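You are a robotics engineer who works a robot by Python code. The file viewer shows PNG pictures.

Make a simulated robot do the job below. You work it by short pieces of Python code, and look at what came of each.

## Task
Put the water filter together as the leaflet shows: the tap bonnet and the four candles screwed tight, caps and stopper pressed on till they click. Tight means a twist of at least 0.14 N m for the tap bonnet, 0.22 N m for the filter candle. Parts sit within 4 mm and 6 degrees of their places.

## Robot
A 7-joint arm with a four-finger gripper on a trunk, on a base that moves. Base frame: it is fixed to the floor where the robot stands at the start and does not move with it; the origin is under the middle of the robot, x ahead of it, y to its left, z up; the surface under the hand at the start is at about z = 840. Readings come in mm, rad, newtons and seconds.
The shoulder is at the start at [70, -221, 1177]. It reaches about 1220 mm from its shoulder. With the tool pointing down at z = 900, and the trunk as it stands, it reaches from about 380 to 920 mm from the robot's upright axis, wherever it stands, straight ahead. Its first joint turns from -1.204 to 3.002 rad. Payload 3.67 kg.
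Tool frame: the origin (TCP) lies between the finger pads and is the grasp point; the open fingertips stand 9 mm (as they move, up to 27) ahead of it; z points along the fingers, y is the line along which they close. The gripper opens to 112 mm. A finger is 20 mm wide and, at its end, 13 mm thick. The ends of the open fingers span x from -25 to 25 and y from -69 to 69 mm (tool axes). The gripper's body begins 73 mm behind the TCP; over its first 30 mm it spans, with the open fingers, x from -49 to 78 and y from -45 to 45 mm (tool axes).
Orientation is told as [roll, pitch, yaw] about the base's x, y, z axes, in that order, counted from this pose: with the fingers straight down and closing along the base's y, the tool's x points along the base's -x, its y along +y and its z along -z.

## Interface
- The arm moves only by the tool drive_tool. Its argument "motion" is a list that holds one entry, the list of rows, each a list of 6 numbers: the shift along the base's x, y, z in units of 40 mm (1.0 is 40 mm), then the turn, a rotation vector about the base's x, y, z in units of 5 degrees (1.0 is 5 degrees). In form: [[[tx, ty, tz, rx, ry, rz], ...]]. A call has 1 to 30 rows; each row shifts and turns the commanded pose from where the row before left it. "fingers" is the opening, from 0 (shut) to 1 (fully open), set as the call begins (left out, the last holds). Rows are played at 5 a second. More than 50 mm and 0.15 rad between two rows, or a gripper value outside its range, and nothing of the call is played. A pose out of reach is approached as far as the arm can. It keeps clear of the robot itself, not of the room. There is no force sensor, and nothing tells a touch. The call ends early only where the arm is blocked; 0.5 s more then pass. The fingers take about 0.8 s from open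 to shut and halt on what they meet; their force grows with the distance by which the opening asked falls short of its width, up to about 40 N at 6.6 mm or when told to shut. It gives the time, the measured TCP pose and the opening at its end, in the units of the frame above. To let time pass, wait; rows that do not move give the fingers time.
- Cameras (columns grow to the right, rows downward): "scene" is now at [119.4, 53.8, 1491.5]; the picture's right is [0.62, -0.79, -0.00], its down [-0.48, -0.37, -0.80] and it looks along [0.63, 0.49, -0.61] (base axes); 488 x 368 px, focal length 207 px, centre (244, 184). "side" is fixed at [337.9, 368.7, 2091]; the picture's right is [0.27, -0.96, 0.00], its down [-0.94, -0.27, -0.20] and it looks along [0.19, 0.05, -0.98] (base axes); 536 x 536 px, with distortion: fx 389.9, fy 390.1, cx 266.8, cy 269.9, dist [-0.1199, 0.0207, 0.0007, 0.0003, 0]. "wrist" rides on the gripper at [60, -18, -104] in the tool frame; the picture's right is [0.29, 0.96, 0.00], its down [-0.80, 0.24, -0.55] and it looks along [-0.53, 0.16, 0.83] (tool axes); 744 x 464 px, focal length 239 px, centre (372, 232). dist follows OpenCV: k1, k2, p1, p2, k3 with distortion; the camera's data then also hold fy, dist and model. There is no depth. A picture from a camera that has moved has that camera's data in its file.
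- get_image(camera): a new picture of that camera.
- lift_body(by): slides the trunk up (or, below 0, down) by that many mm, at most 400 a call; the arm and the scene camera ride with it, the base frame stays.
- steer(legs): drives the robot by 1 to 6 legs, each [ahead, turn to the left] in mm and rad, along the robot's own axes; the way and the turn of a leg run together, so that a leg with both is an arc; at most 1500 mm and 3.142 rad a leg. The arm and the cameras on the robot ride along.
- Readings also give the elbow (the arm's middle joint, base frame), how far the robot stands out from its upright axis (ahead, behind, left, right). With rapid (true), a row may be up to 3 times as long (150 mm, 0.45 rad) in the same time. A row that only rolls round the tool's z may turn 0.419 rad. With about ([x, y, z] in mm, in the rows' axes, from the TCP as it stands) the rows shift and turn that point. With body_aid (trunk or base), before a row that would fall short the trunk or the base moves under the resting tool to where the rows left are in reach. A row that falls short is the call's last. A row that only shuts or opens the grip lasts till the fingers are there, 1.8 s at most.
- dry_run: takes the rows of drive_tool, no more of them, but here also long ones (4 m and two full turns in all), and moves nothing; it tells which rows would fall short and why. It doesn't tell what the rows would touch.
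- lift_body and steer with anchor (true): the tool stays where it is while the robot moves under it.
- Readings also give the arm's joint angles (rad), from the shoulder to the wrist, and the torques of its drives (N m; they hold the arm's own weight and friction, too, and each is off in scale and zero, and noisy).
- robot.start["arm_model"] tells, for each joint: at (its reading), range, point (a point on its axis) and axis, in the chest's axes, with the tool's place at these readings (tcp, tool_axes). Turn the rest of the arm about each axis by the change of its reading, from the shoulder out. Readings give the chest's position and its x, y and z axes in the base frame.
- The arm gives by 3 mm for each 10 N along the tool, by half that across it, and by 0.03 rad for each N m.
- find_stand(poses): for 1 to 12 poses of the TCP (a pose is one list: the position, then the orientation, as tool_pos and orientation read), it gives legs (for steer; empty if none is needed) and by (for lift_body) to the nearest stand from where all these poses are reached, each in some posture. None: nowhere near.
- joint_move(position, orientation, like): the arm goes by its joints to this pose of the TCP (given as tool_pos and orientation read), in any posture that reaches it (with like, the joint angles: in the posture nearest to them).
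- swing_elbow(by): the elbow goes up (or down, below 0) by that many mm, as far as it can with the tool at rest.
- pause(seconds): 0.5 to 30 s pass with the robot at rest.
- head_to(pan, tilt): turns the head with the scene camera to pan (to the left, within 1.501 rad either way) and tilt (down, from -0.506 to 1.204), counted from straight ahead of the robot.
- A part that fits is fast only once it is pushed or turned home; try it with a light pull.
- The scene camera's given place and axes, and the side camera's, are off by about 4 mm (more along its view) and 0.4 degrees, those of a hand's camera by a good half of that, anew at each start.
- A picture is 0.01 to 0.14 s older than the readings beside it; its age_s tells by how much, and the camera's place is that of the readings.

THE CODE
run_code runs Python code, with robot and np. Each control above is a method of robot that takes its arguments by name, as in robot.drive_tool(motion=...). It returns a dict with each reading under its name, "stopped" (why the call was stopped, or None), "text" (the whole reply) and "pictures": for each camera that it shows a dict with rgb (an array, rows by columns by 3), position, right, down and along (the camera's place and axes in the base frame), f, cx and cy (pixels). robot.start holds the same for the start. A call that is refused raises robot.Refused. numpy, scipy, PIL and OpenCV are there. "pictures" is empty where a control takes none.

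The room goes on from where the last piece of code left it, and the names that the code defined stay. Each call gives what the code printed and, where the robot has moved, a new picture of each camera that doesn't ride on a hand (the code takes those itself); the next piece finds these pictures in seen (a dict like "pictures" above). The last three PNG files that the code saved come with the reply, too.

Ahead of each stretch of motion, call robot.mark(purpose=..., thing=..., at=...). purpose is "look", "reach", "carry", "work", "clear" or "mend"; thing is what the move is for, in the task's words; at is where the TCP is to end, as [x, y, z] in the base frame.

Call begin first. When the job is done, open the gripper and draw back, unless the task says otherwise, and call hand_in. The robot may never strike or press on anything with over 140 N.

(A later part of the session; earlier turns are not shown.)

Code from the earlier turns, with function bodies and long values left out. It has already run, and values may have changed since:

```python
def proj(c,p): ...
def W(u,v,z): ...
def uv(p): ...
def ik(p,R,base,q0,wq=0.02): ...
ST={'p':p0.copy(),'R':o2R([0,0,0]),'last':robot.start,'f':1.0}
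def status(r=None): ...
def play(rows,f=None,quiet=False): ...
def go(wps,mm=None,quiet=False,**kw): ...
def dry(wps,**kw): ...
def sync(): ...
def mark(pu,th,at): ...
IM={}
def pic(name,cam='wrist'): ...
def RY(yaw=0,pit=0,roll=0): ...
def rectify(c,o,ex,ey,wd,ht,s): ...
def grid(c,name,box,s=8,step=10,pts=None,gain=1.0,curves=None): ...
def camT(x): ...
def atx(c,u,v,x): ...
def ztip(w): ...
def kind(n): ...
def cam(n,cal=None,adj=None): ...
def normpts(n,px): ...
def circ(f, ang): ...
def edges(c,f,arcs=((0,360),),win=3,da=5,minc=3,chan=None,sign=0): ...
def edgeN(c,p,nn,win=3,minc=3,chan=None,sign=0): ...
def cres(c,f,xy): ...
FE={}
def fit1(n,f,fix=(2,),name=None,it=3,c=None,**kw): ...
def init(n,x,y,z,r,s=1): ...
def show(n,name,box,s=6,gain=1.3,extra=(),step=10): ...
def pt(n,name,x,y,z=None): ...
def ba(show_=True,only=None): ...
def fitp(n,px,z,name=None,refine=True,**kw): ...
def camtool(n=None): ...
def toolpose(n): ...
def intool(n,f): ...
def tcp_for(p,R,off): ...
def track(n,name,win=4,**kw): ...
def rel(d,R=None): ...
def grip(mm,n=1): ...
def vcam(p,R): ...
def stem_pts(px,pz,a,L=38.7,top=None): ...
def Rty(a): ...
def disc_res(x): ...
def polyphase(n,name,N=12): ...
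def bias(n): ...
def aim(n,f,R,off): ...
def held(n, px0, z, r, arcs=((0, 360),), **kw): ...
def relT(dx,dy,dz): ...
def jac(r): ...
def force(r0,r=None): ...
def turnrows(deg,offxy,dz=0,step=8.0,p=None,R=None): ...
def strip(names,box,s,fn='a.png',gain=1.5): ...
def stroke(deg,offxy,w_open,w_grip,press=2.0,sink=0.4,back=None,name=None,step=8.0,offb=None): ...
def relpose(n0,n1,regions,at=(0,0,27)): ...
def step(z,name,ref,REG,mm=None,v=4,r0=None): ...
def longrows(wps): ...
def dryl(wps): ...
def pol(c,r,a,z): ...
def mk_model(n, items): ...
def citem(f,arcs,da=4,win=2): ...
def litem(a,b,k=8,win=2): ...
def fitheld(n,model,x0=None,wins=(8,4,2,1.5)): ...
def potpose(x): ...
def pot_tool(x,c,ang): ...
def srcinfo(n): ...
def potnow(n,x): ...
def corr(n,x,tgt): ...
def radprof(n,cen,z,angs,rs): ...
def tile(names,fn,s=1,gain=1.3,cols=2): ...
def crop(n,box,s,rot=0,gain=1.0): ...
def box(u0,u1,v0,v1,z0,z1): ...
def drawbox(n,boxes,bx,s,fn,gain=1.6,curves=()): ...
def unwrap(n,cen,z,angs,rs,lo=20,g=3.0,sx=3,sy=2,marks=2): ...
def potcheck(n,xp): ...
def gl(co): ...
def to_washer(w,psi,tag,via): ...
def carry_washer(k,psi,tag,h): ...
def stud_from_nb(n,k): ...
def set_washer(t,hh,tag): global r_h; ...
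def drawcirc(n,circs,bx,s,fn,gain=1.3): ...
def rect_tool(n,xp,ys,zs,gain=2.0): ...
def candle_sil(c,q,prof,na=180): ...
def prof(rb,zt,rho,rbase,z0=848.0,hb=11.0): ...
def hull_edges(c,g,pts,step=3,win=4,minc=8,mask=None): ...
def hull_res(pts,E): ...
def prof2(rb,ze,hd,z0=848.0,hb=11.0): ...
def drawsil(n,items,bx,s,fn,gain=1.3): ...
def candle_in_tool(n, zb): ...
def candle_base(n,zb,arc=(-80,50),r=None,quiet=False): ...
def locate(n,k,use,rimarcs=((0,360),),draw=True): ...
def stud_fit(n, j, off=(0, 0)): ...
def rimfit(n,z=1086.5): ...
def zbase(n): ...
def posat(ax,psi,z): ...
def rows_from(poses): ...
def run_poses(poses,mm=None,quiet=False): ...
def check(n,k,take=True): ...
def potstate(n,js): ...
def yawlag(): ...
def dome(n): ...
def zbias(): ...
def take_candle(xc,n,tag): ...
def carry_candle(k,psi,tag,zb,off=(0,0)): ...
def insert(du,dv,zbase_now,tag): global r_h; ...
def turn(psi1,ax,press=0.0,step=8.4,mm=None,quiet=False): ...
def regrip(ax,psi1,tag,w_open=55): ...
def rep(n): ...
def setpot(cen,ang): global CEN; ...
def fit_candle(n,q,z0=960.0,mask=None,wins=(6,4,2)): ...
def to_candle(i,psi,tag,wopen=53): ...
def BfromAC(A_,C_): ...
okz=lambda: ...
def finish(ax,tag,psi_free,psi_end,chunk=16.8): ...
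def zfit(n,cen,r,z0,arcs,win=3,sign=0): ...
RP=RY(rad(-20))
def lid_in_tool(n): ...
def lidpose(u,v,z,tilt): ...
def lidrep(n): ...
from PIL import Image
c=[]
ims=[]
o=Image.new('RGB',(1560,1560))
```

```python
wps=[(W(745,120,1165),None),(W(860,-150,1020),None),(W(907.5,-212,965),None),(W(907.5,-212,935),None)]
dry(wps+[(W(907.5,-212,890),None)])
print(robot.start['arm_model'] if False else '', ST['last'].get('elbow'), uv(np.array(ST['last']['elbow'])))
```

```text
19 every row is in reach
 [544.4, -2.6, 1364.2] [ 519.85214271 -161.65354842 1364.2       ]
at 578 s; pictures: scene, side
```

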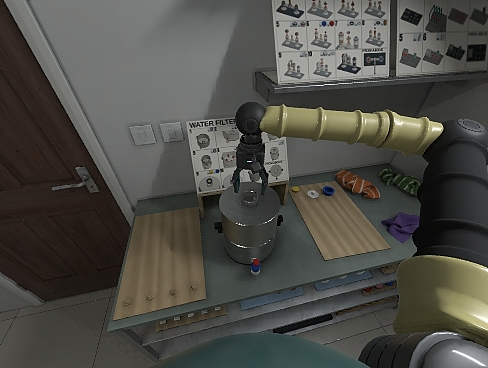

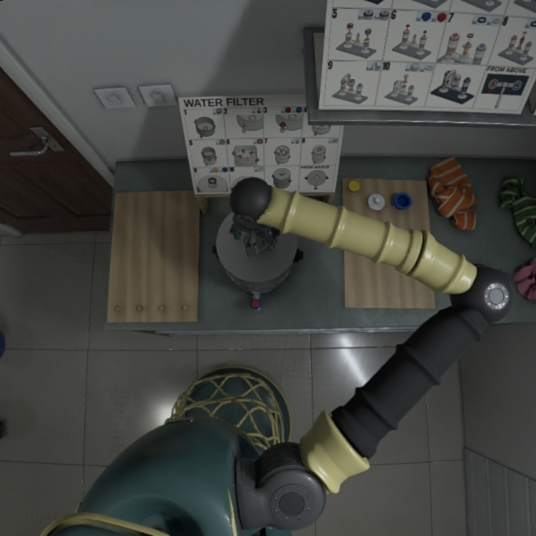

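```python
am=robot.start['arm_model']
try:
    js=am['joints'] if 'joints' in am else am
    print([round(float(np.linalg.norm(np.array(j['point'])-np.array(am['tcp'])))) for j in js])
except Exception as e: print(e, str(am)[:600])
mark('reach','blue cup',W(910,-211.4,891))
wps=[(W(725,110,1160),None),(W(800,-130,990),None),(W(907.5,-212,950),None),(W(907.5,-212,930),None)]
go(wps,mm=74,blend=45)
pic('i0')
for k in ('cup_top','cup_in','stop_top','stop_knob','yel_top'):
    try: fit1('i0',FE[k],win=5,fix=(2,))
    except Exception as e: print(k,e)
crop('i0',(150,0,600,330),3,0,1.3).save('a.png')
print(uv(np.array(ST['last']['elbow'])))
```

```text
string indices must be integers, not 'str' {'at': [2.52602, -0.07138, 0.17279, 1.81078, -0.06423, -0.71384, 0.23073], 'range': [[-1.15192, 2.96706], [-0.40143, 2.56563], [-2.56563, 2.56563], [0.03491, 2.51327], [-2.86234, 2.86234], [-2.00713, 2.00713], [-3.00197, 3.00197]], 'point': [[69.8, -135.9, 0.1], [69.8, -221.2, 0.1], [159.6, -210.1, 127.2], [398.3, -177.8, 402.5], [523.6, -150.8, 310.3], [731.8, -102.0, 63.7], [731.8, -102.1, 8.7]], 'axis': [[0.0, -1.0, 0.0002], [0.8166, -0.0001, -0.5772], [0.5758, 0.0714, 0.8145], [-0.1809, 0.9826, 0.0417], [0.6376, 0.1495, -0.7557], [0.2286, -0.9735, 0.0003], [0.0002, -0.0002, -1.0]], 'slides
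t 582.6 uvz [ 909.3 -209.1  931.5] cmd [ 907.5 -212.   930. ] o [ 0.    -0.004 -0.067] dR [-0.    -0.004 -0.015] open 73.3 stopped None
  q [1.527, 1.213, 1.337, 1.237, -1.508, -1.302, 0.506] tq [35.89, -0.54, 18.06, -2.74, 0.31, 0.36, -0.11] chest z 1302.9
i0 None [ 908.94 -211.16  872.92   29.85] n 64 / 71 rms 0.29
i0 None [ 908.81 -210.89  872.9    20.91] n 72 / 72 rms 0.31
i0 None [ 912.2  -123.36  858.41   28.87] n 58 / 62 rms 0.21
i0 None [ 912.04 -122.3   873.54    8.34] n 51 / 68 rms 0.43
i0 None [970.91 -50.47 858.16  19.62] n 68 / 72 rms 0.23
[ 443.6737809  -225.78331679 1285.1       ]
at 583 s; pictures: scene, side, a.png
```

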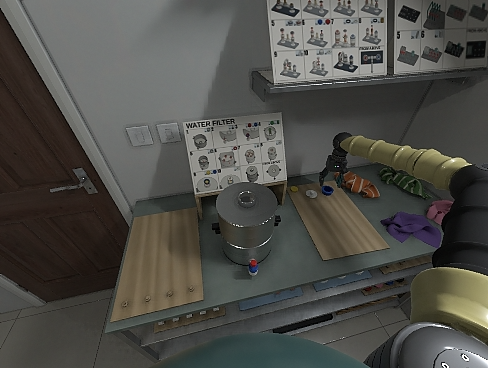

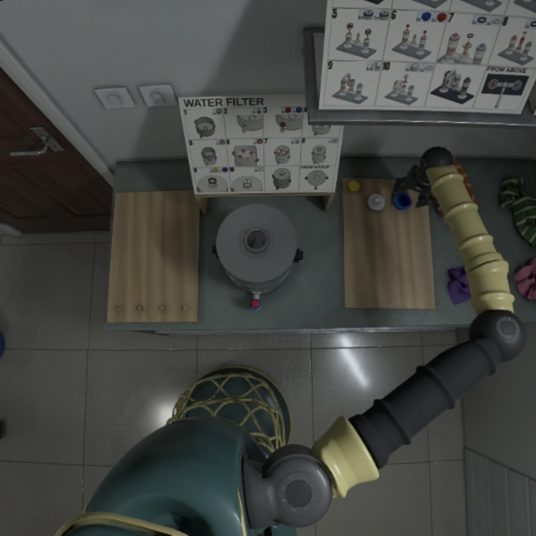

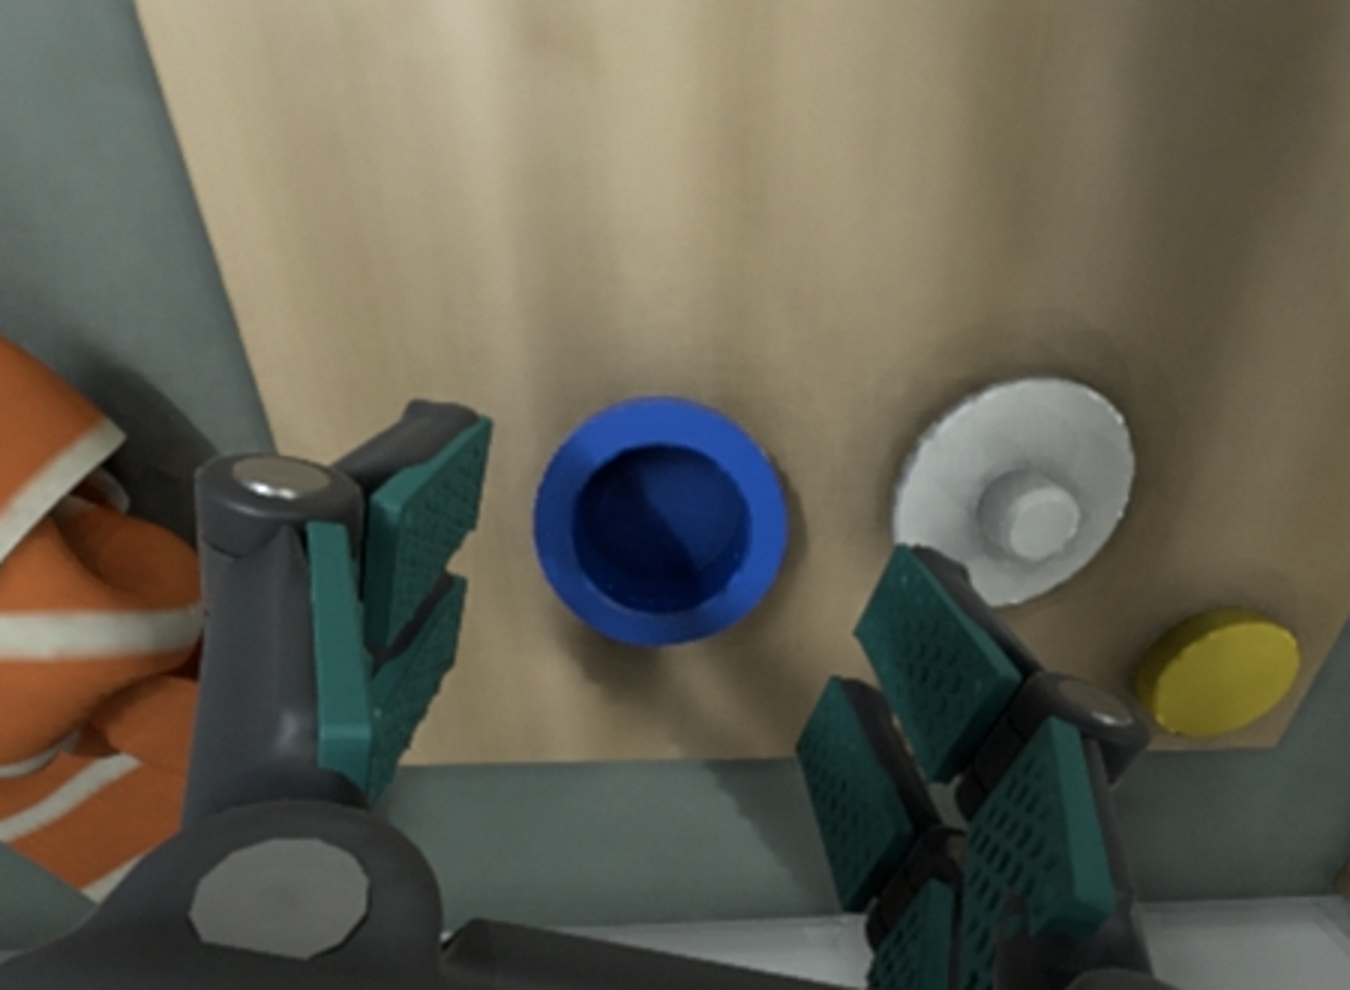

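```python
t=aim('i0',[908.9,-211.1,872.9],RP,(-0.4,-0.8,18.0)); print(uv(t))
go([(t,None)],mm=68,v=20)
pic('i1o'); f=fit1('i1o',[908.9,-211.1,872.9,29.8],fix=(3,),win=4); print('in tool',intool('i1o',f[:3]))
f=fit1('i1o',[908.9,-211.1,872.9,29.8],fix=(2,),win=4); print('in tool',intool('i1o',f[:3]))
crop('i1o',(260,100,500,300),5,0,1.5).save('a.png')
```

```text
[ 906.79565968 -212.60656802  889.64351979]
t 584.8 uvz [ 908.9 -212.4  891.7] cmd [ 906.8 -212.6  889.6] o [ 0.002 -0.004 -0.067] dR [ 0.002 -0.004 -0.015] open 67.3 stopped None
  q [1.447, 1.192, 1.351, 1.19, -1.494, -1.241, 0.478] tq [35.87, 5.19, 14.93, -2.31, 0.09, 0.1, -0.22] chest z 1304.6
i1o None [ 909.44 -211.97  874.63   29.8 ] n 55 / 67 rms 0.41
in tool [ 0.14086577  0.46051183 15.90266913]
i1o None [ 910.35 -212.02  872.9    30.23] n 55 / 67 rms 0.41
in tool [-0.72331028  0.73283724 17.63788857]
at 585 s; pictures: scene, side, a.png
```

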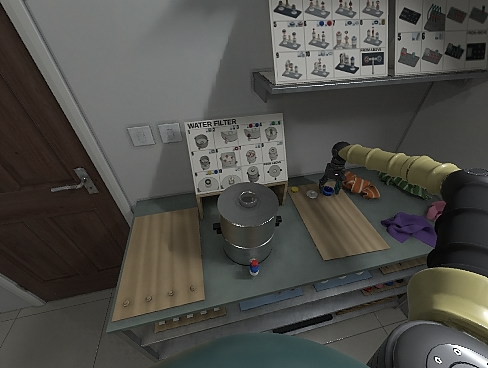

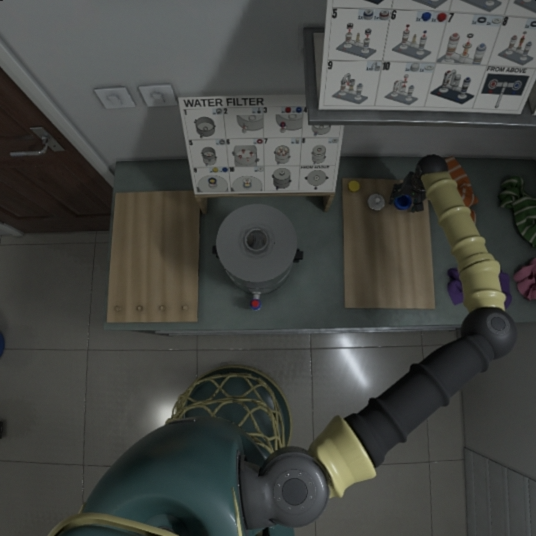

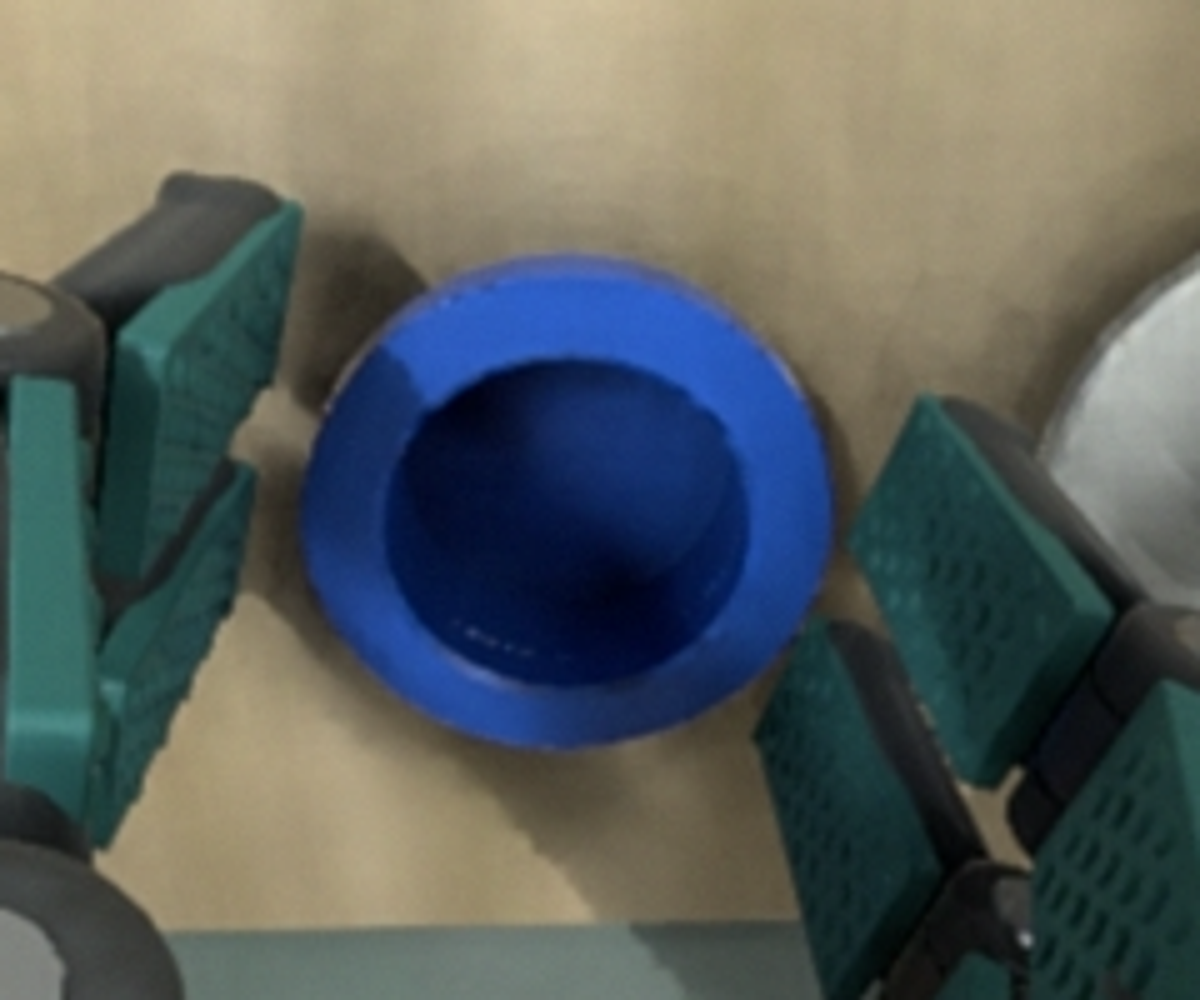

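```python
grip(50,1)
pic('i1g')
hi=held('i1g',(373,204),17.6,21.2,win=3); ho=held('i1g',(373,202),17.6,29.8,win=3,arcs=((0,70),(290,360),(110,250)))
print(hi,ho)
crop('i1g',(260,100,500,300),5,0,1.5).save('a.png')
```

```text
t 585.6 uvz [ 909.6 -210.3  891.8] cmd [ 906.8 -212.6  889.6] o [ 0.002 -0.004 -0.067] dR [ 0.002 -0.004 -0.015] open 58.4 stopped None
  q [1.449, 1.192, 1.351, 1.196, -1.496, -1.241, 0.482] tq [35.74, 4.09, 16.77, -2.8, 0.23, 0.03, -0.15] chest z 1305.1
i1g None [ -0.59   0.09 -17.6   20.85] n 66 / 70 rms 0.34
i1g None [ -0.06   0.01 -17.6   30.58] n 42 / 48 rms 0.38
[-0.58664769 -0.09137889 17.6        20.84508623] [-0.05987016 -0.01149202 17.6        30.58399312]
at 586 s; pictures: scene, side, a.png
```

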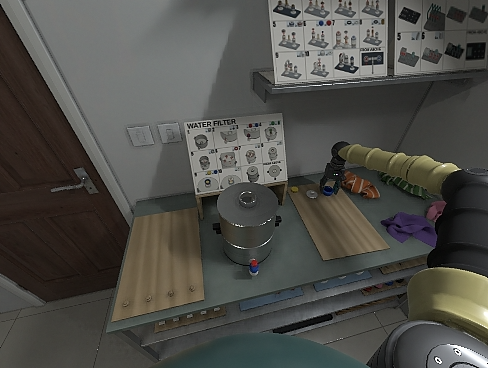

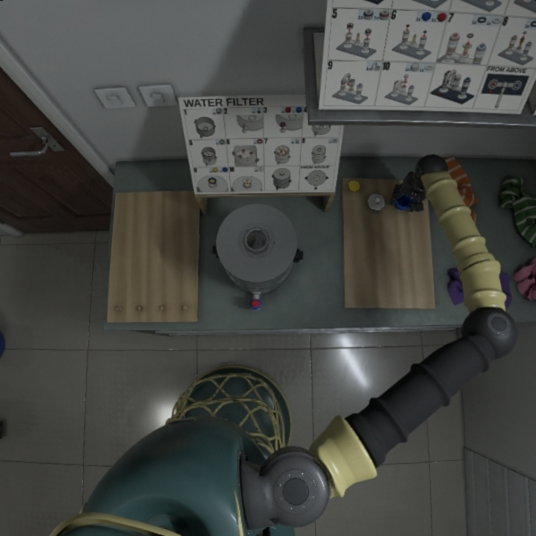

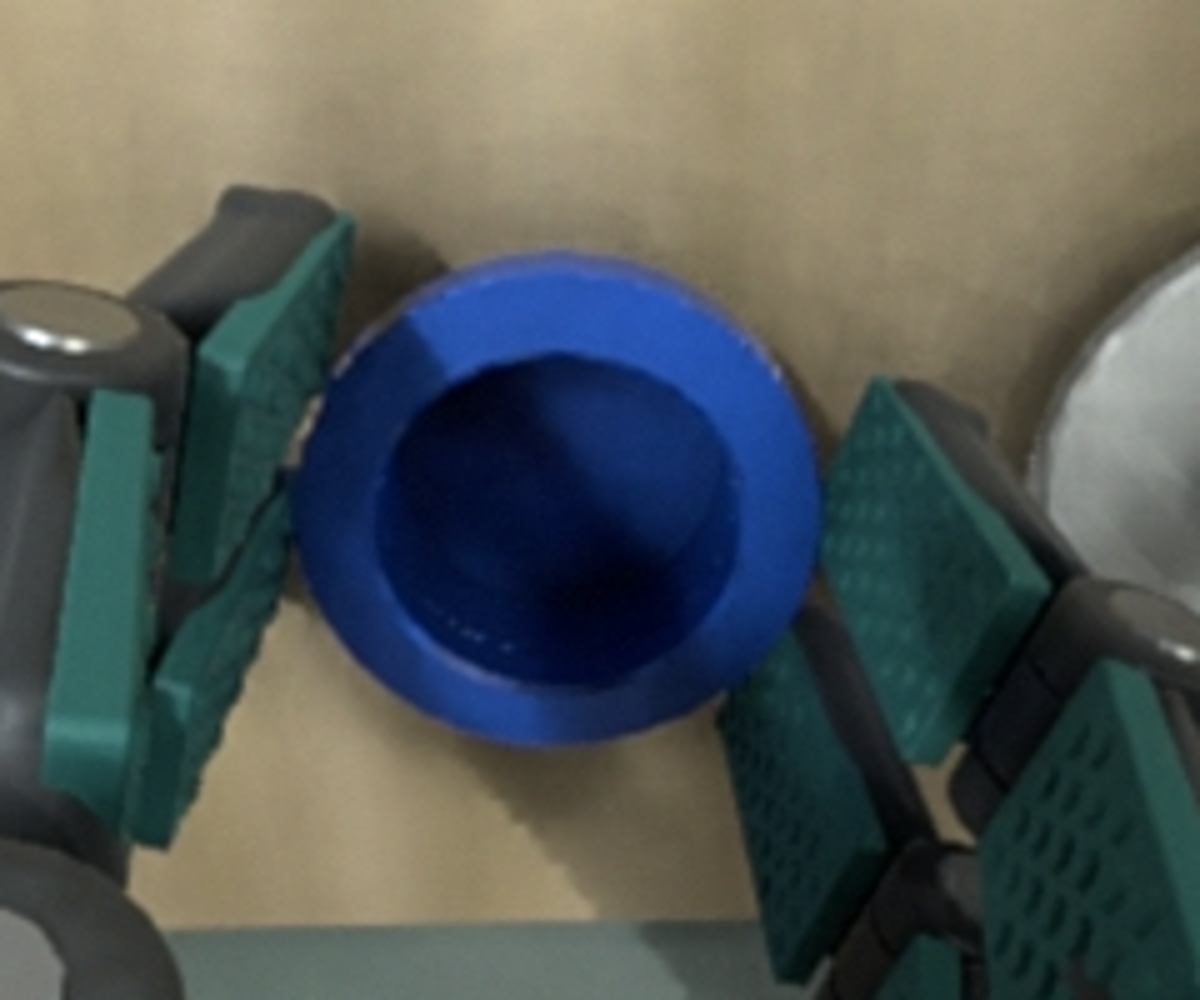

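```python
HC=np.array([-0.5,-0.2,42.6])
t=aim('h10',[713.8,278.7,1112.7+7],RP,HC); print(uv(t))
mark('carry','blue cup',t-np.array([0,0,24]))
tu=uv(t)
go([(W(906.8,-212.6,940),None),(W(800,-125,1010),None),(W(725,100,1172),None),(W(tu[0],tu[1],1185),None),(t,None)],blend=40)
pic('i2'); r_i=ST['last']
hi=held('i2',(373,204),17.6,21.2,win=3); print(hi)
f=fit1('i2',[713.8,278.7,1090.6,107.9],fix=(3,),win=4); print('lid in tool',intool('i2',f[:3]),'neck',intool('i2',[f[0],f[1],f[2]+22.1]))
drawcirc('i2',[([f[0],f[1],f[2]+22.1,25.9],(255,0,0)),([f[0],f[1],f[2]+22.1,30.2],(0,255,0))],(280,110,470,270),6,'a.png',1.5)
pic('si2','scene'); crop('si2',(225,165,275,220),16,0,1.6).save('b.png')
```

```text
[ 709.99413253  278.21269247 1161.82932211]
t 590.7 uvz [ 712.5  277.5 1162.3] cmd [ 710.   278.2 1161.8] o [ 0.002 -0.002 -0.067] dR [ 0.002 -0.002 -0.015] open 58.4 stopped None
  q [1.758, 1.016, 1.518, 2.131, -1.433, -1.607, 1.602] tq [35.5, -4.52, 18.11, -1.56, 0.0, 0.03, -0.07] chest z 1305.5
i2 None [ -0.62   0.08 -17.6   20.82] n 63 / 69 rms 0.31
[-0.62367197 -0.07891553 17.6        20.8220361 ]
i2 None [ 712.77  278.19 1090.7   107.9 ] n 45 / 46 rms 0.33
lid in tool [-0.0818136   0.03822867 70.71866386] neck [-0.12180377  0.08549244 48.61875058]
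at 591 s; pictures: scene, side, a.png, b.png
```

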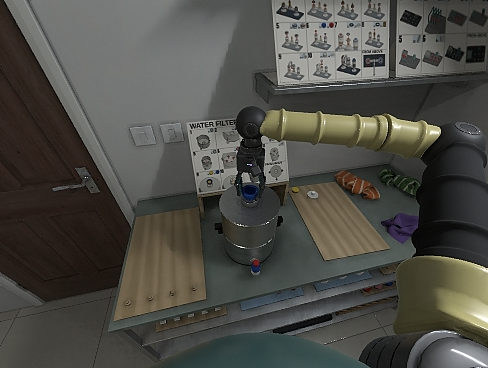

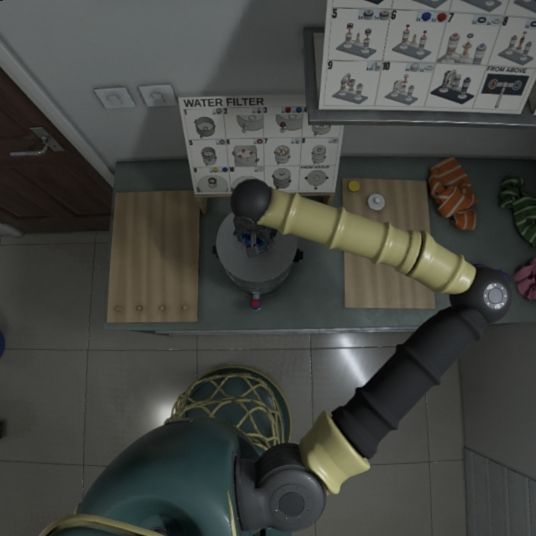

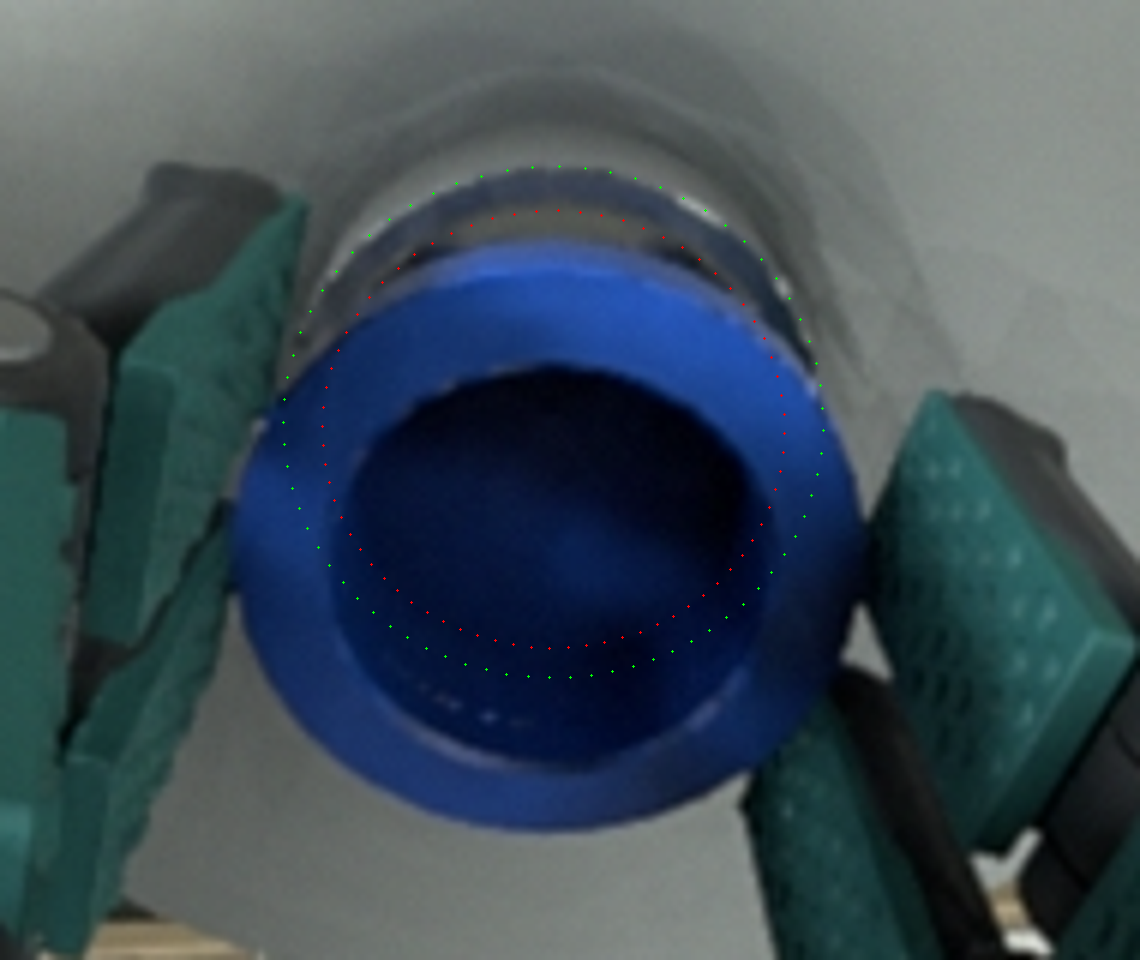

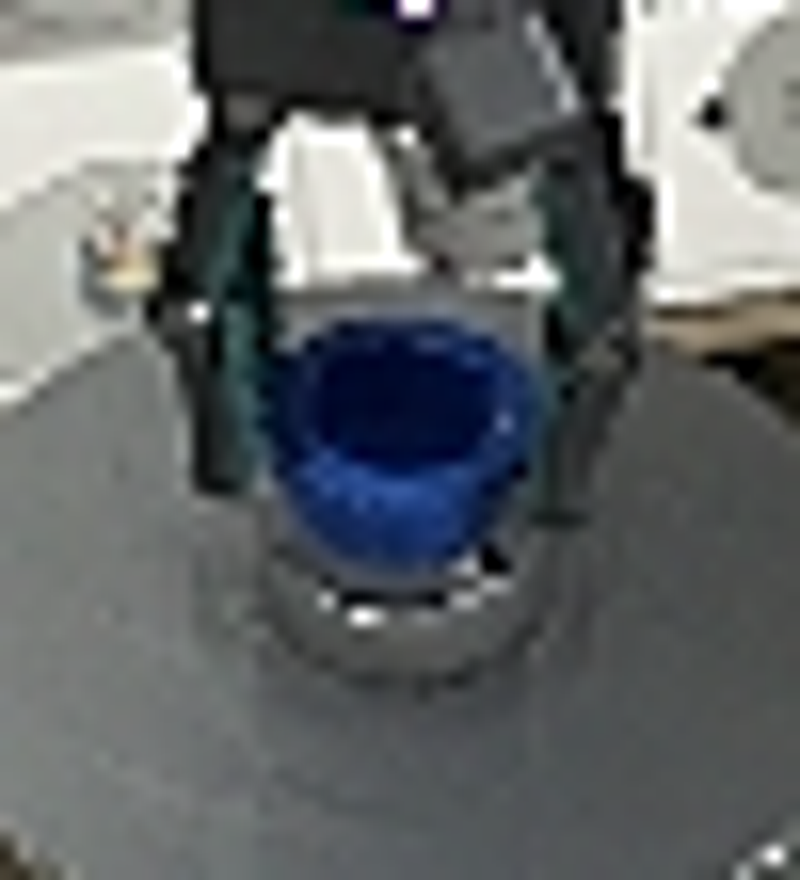

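```python
go([(relT(0.3,0.15,3),None),(relT(0.3,0.15,11),None)],v=6)
pic('i3'); print('F',force(r_i))
hi=held('i3',(373,204),17.6,21.2,win=3); print(hi)
f=fit1('i3',[712.8,278.2,1090.6,107.9],fix=(3,),win=4); print('neck',intool('i3',[f[0],f[1],f[2]+22.1]))
pic('si3','scene'); crop('si3',(225,165,275,220),16,0,1.6).save('b.png')
```

```text
t 591.5 uvz [ 714.   277.8 1174. ] cmd [ 709.8  278.5 1172.8] o [ 0.004 -0.002 -0.065] dR [ 0.004 -0.002 -0.013] open 58.4 stopped None
  q [1.775, 1.012, 1.522, 2.126, -1.417, -1.618, 1.6] tq [36.41, -5.84, 17.6, -2.21, 0.22, 0.0, -0.17] chest z 1305.5
F [ 0.2 -0.5  0.2]
i3 None [ -0.59  -0.01 -17.6   20.89] n 61 / 68 rms 0.32
[-0.59348086  0.01439916 17.6        20.88620807]
i3 None [ 713.49  277.76 1090.75  107.9 ] n 46 / 50 rms 0.26
neck [ 0.25390389 -0.19038227 59.67525286]
at 591 s; pictures: scene, side, b.png
```

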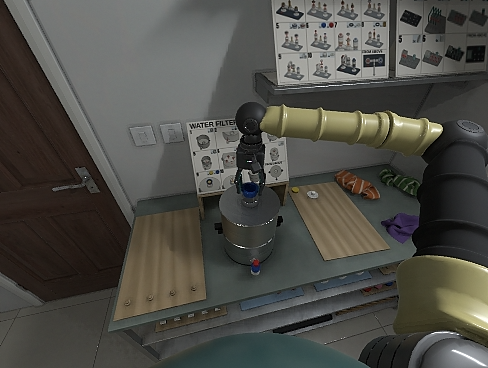

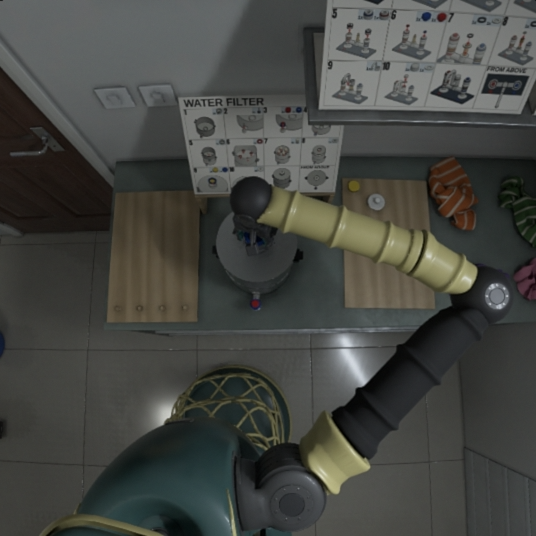

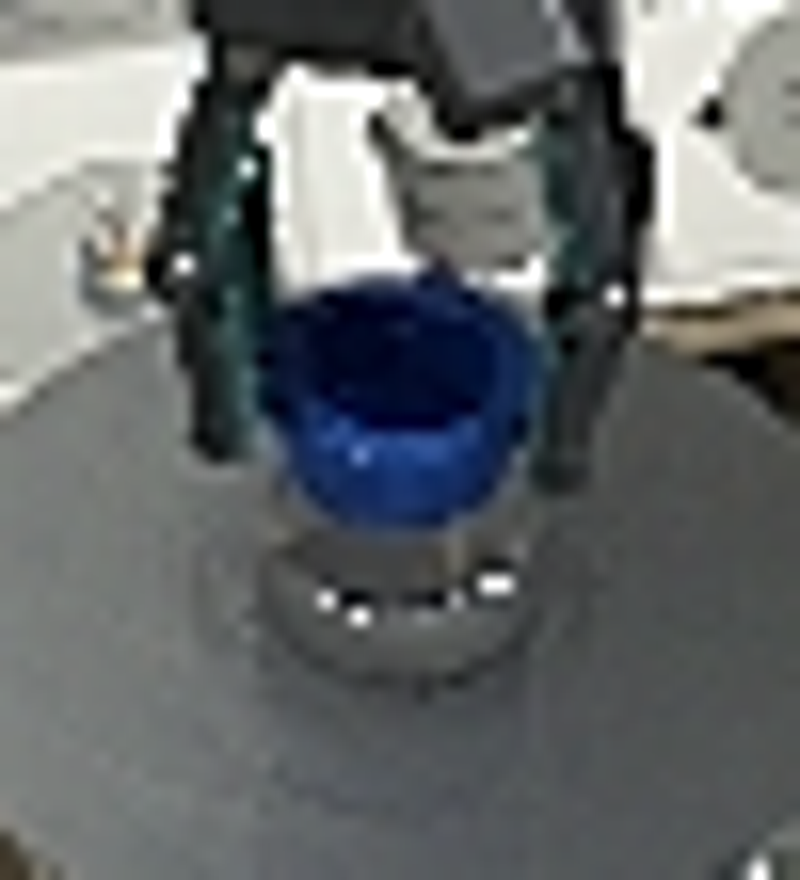

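```python
go([rel((0,0,-22))],v=8)
pic('i4'); print('F',force(r_i))
hi=held('i4',(373,204),17.6,21.2,win=3); print(hi)
f=fit1('i4',[712.8,278.2,1090.6,107.9],fix=(3,),win=4); print('neck',intool('i4',[f[0],f[1],f[2]+22.1]))
pic('si4','scene'); crop('si4',(225,165,275,220),16,0,1.6).save('b.png')
```

```text
t 592.9 uvz [ 713.   279.9 1151.9] cmd [ 709.8  278.5 1150.8] o [ 0.003 -0.002 -0.065] dR [ 0.003 -0.002 -0.013] open 58.4 stopped None
  q [1.754, 1.014, 1.506, 2.135, -1.443, -1.593, 1.604] tq [37.15, -4.99, 16.84, -2.19, 0.23, 0.01, -0.16] chest z 1302.2
F [ 0.2 -0.   1. ]
i4 None [ -0.62   0.05 -17.6   20.84] n 65 / 69 rms 0.35
[-0.61637364 -0.04848157 17.6        20.8394282 ]
i4 None [ 713.06  278.82 1091.43  107.9 ] n 43 / 44 rms 0.28
neck [-0.48185391 -1.02238184 38.06780149]
at 593 s; pictures: scene, side, b.png
```

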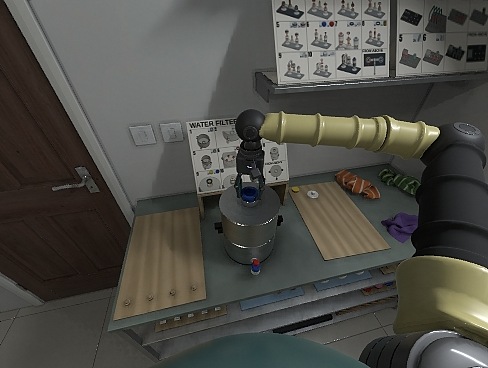

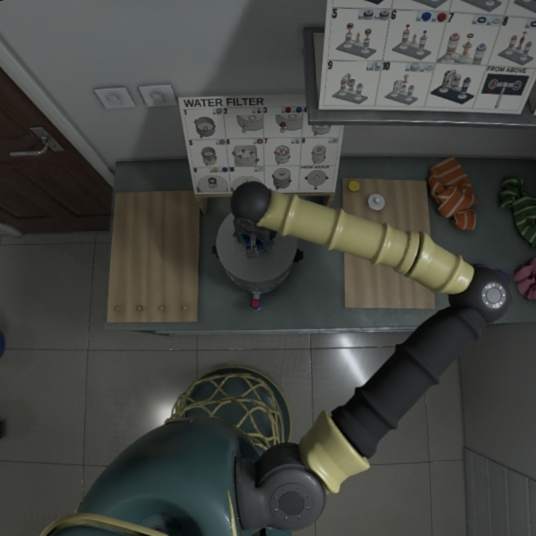

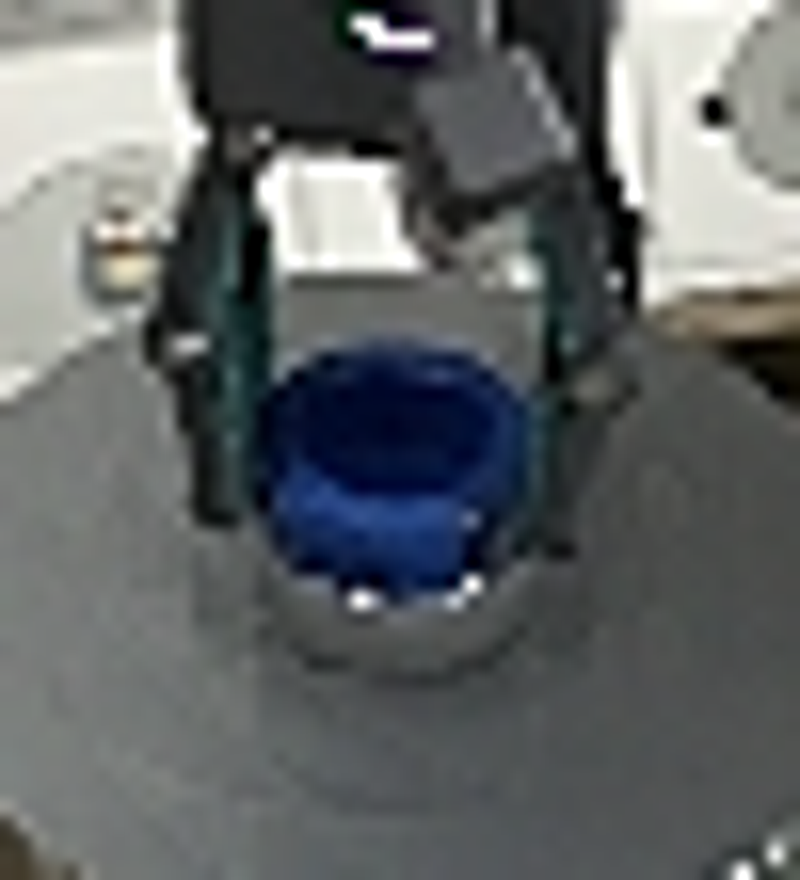

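```python
go([(relT(0,-0.5,-14),None)],v=6)
pic('i5'); print('F',force(r_i))
hi=held('i5',(373,204),17.6,21.2,win=3); print(hi)
f=fit1('i5',[712.8,278.2,1090.6,107.9],fix=(3,),win=4); print('neck',intool('i5',[f[0],f[1],f[2]+22.1]))
pic('si5','scene'); crop('si5',(225,165,275,220),16,0,1.6).save('b.png')
crop('i5',(280,110,470,270),6,0,1.5).save('a.png')
```

```text
t 594.0 uvz [ 713.7  279.5 1139.6] cmd [ 709.6  278.  1136.8] o [ 0.003 -0.002 -0.065] dR [ 0.003 -0.002 -0.013] open 58.4 stopped None
  q [1.745, 1.016, 1.489, 2.136, -1.459, -1.578, 1.604] tq [32.72, -2.81, 15.14, -2.63, -0.29, 0.03, -0.31] chest z 1302.3
F [-1.7  1.3  6.2]
i5 None [ -0.64   0.07 -17.6   20.83] n 66 / 70 rms 0.33
[-0.64001126 -0.07054414 17.6        20.829148  ]
i5 None [ 713.12  278.44 1091.02  107.9 ] n 48 / 53 rms 0.34
neck [-0.31184651 -0.34033939 25.52170827]
at 594 s; pictures: scene, side, b.png, a.png
```

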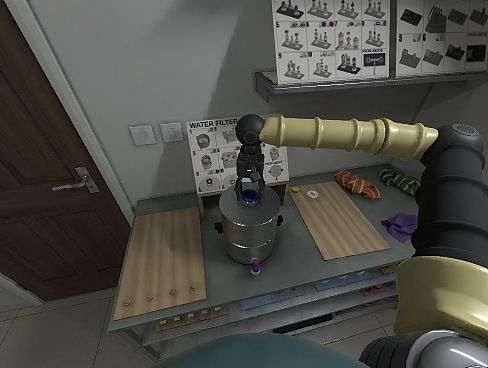

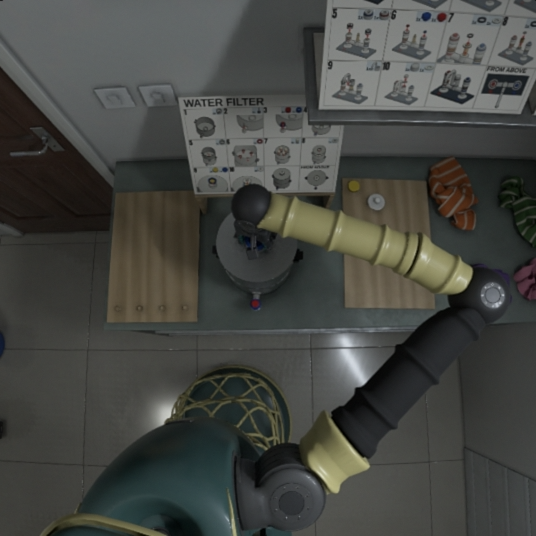

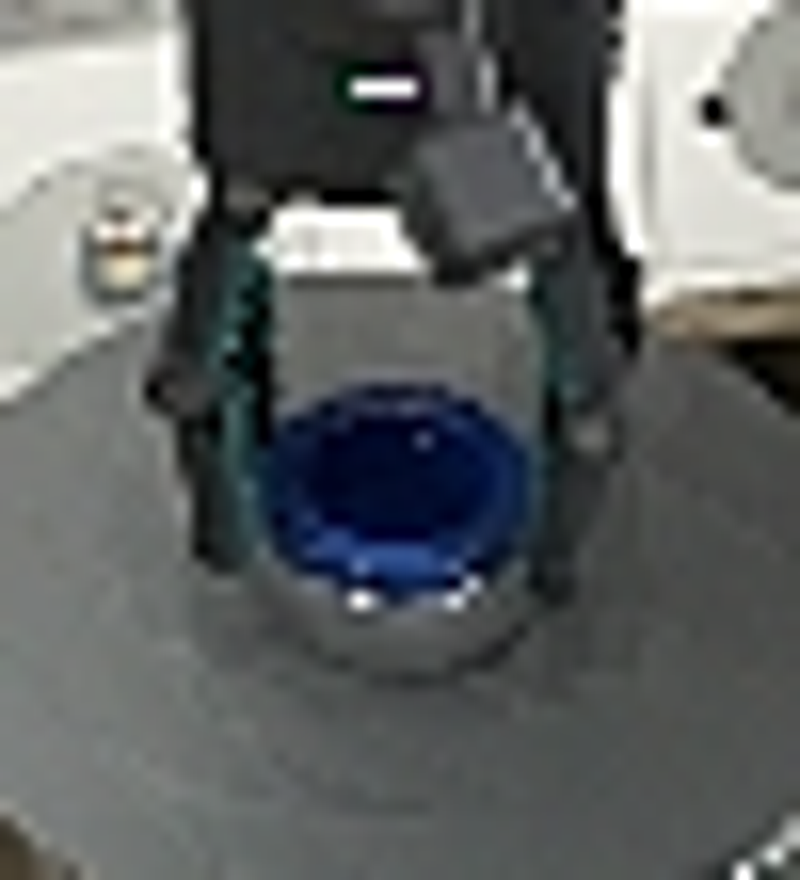

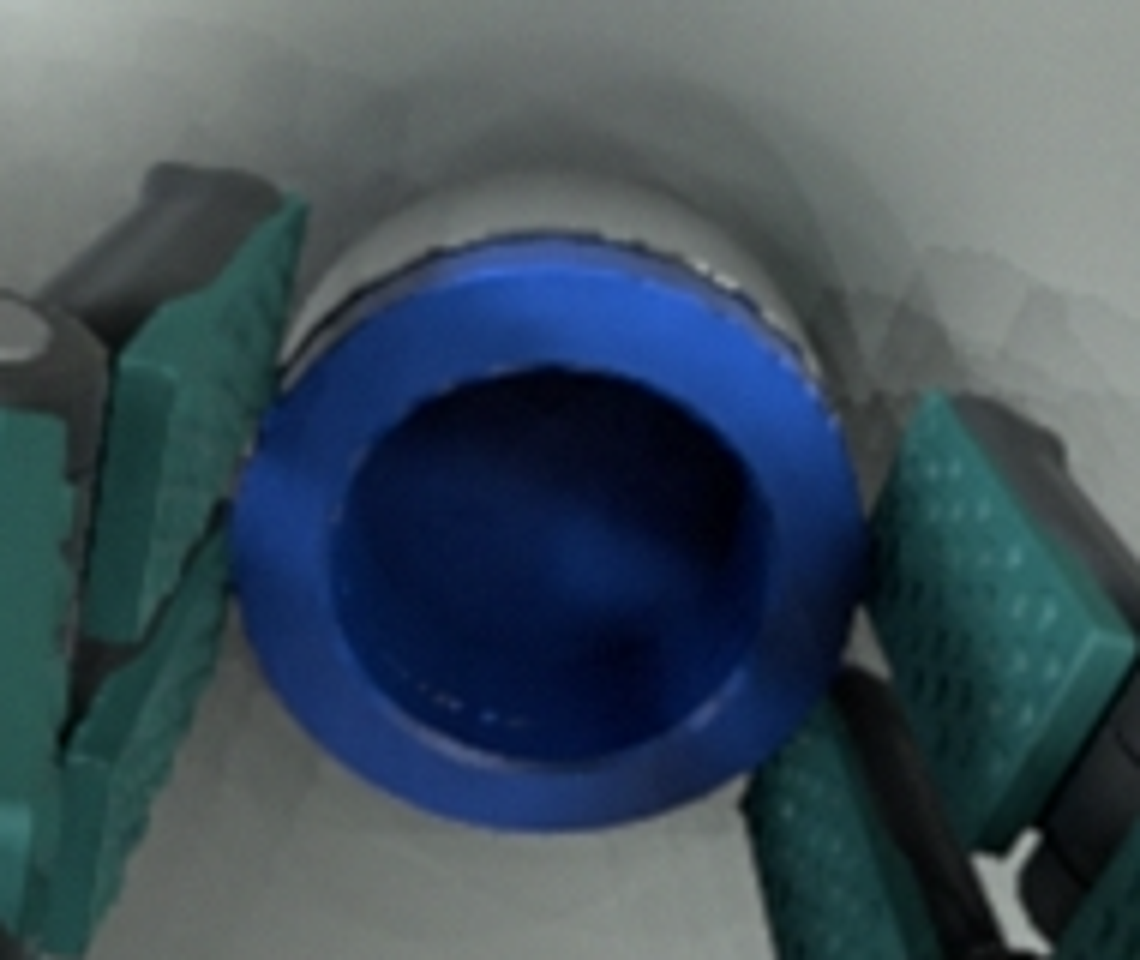

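```python
mark('clear','blue cup',W(710,278,1180))
go([rel((0,0,1.5))],mm=68,quiet=True)
go([(W(709.8,278.2,1178),None)],v=25)
pic('i6')
fl=fit1('i6',[713.2,278.4,1090.7,107.9],fix=(3,),win=4)
fc=fit1('i6',[713.2,278.4,1120.7,20.9],fix=(2,),win=3)
fo=fit1('i6',[713.2,278.4,1120.7,30],fix=(2,),win=3)
drawcirc('i6',[(fc,(255,0,0)),(fo,(0,255,0))],(300,110,450,240),7,'a.png',1.6)
pic('si6','scene'); crop('si6',(225,165,275,220),16,0,1.6).save('b.png')
wps=[(W(725,100,1170),None),(W(800,-70,1000),None),(W(968.5,-52.5,945),None),(W(968.5,-52.5,915),None)]
dry(wps+[(W(968.5,-52.5,878),None)])
```

```text
t 595.6 uvz [ 711.5  278.1 1178.9] cmd [ 709.8  278.2 1178. ] o [ 0.004 -0.002 -0.065] dR [ 0.004 -0.002 -0.013] open 68.5 stopped None
  q [1.791, 1.012, 1.522, 2.126, -1.401, -1.623, 1.6] tq [34.95, -6.73, 18.0, -3.81, 0.12, 0.06, -0.13] chest z 1302.2
i6 None [ 713.   277.7 1090.   107.9] n 47 / 53 rms 0.3
i6 None [ 712.98  278.12 1120.7    20.97] n 62 / 72 rms 0.39
i6 None [ 712.76  277.72 1120.7    29.97] n 59 / 70 rms 0.37
19 every row is in reach
at 596 s; pictures: scene, side, a.png, b.png
```

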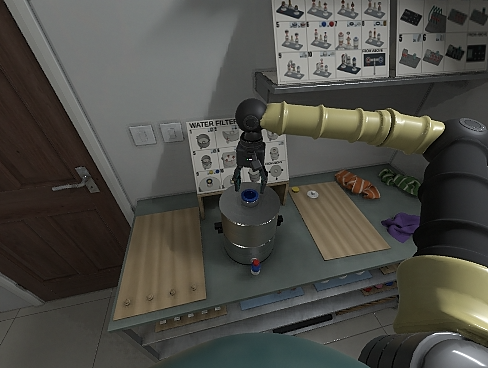

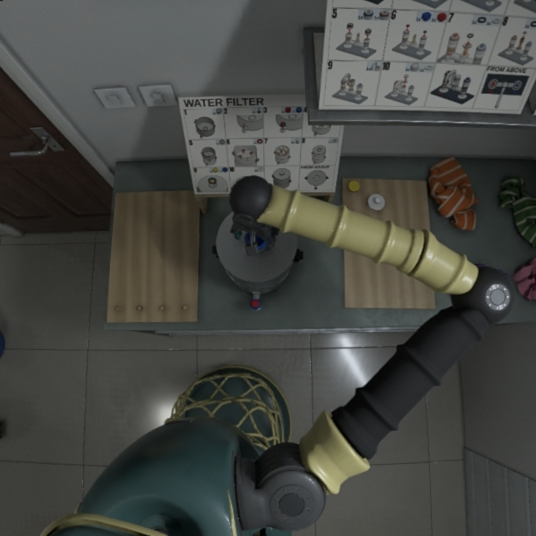

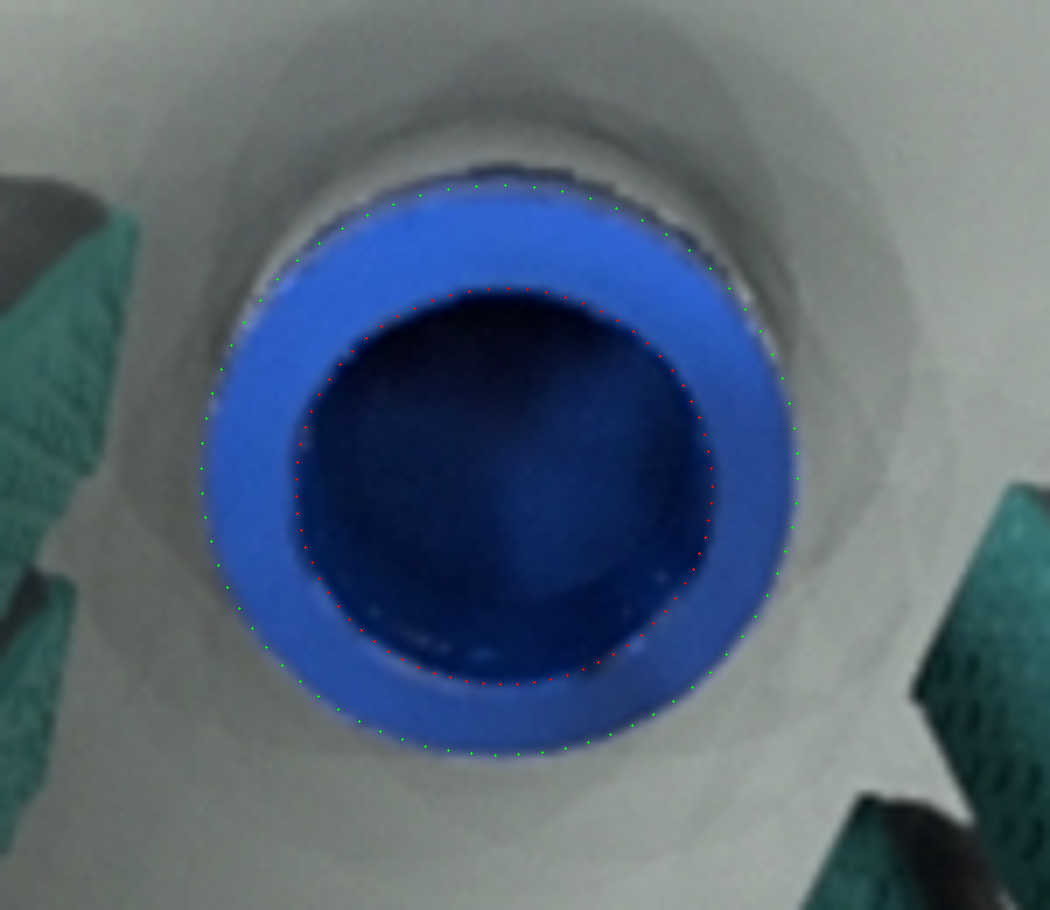

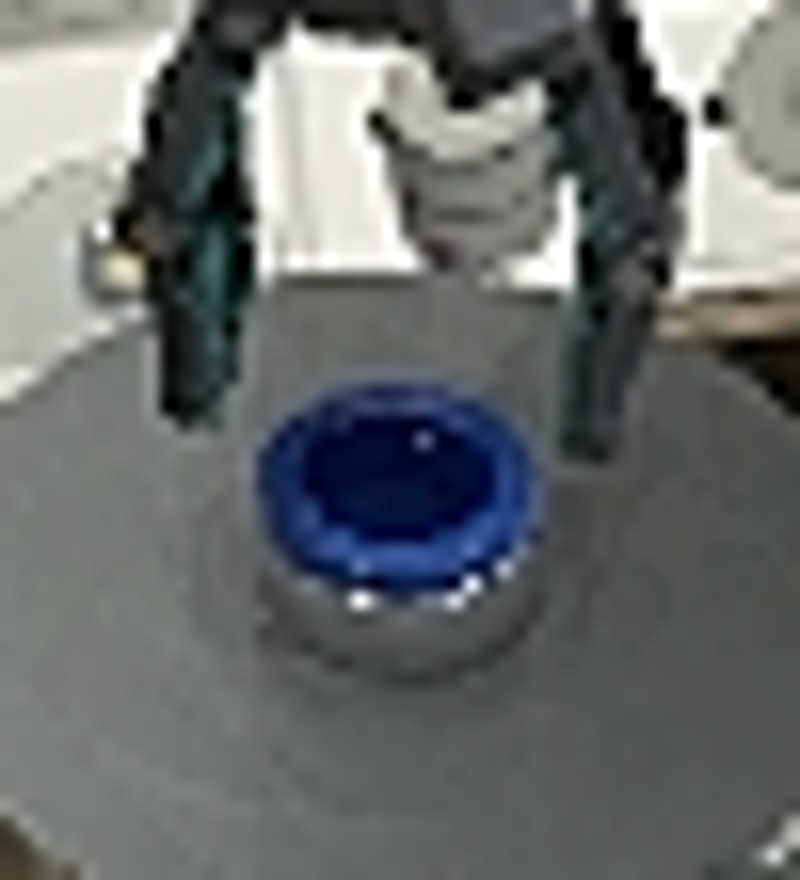

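```python
FE['cupin_top']=np.array([713.0,278.0,1120.7,20.95])
mark('reach','yellow pad',W(970.9,-50.5,880))
go(wps,mm=50,blend=45)
pic('j0')
fy=fit1('j0',[970.9,-50.5,858.2,19.6],win=5,fix=(2,))
fs=fit1('j0',FE['stop_top'],win=5,fix=(2,))
drawcirc('j0',[(fy,(255,0,0)),([fy[0],fy[1],848,fy[3]],(0,255,0))],(200,40,520,300),4,'a.png',1.5)
```

```text
t 599.8 uvz [971.5 -52.4 915.3] cmd [968.5 -52.5 915. ] o [ 0.004  0.    -0.065] dR [ 0.004 -0.    -0.013] open 50.7 stopped None
  q [1.482, 1.021, 1.365, 1.227, -1.518, -1.288, 0.688] tq [44.55, 1.43, 16.56, -2.56, 0.06, 0.2, -0.1] chest z 1302.4
j0 None [972.02 -50.32 858.2   19.63] n 60 / 69 rms 0.27
j0 None [ 913.31 -123.19  858.41   28.75] n 67 / 72 rms 0.21
at 600 s; pictures: scene, side, a.png
```

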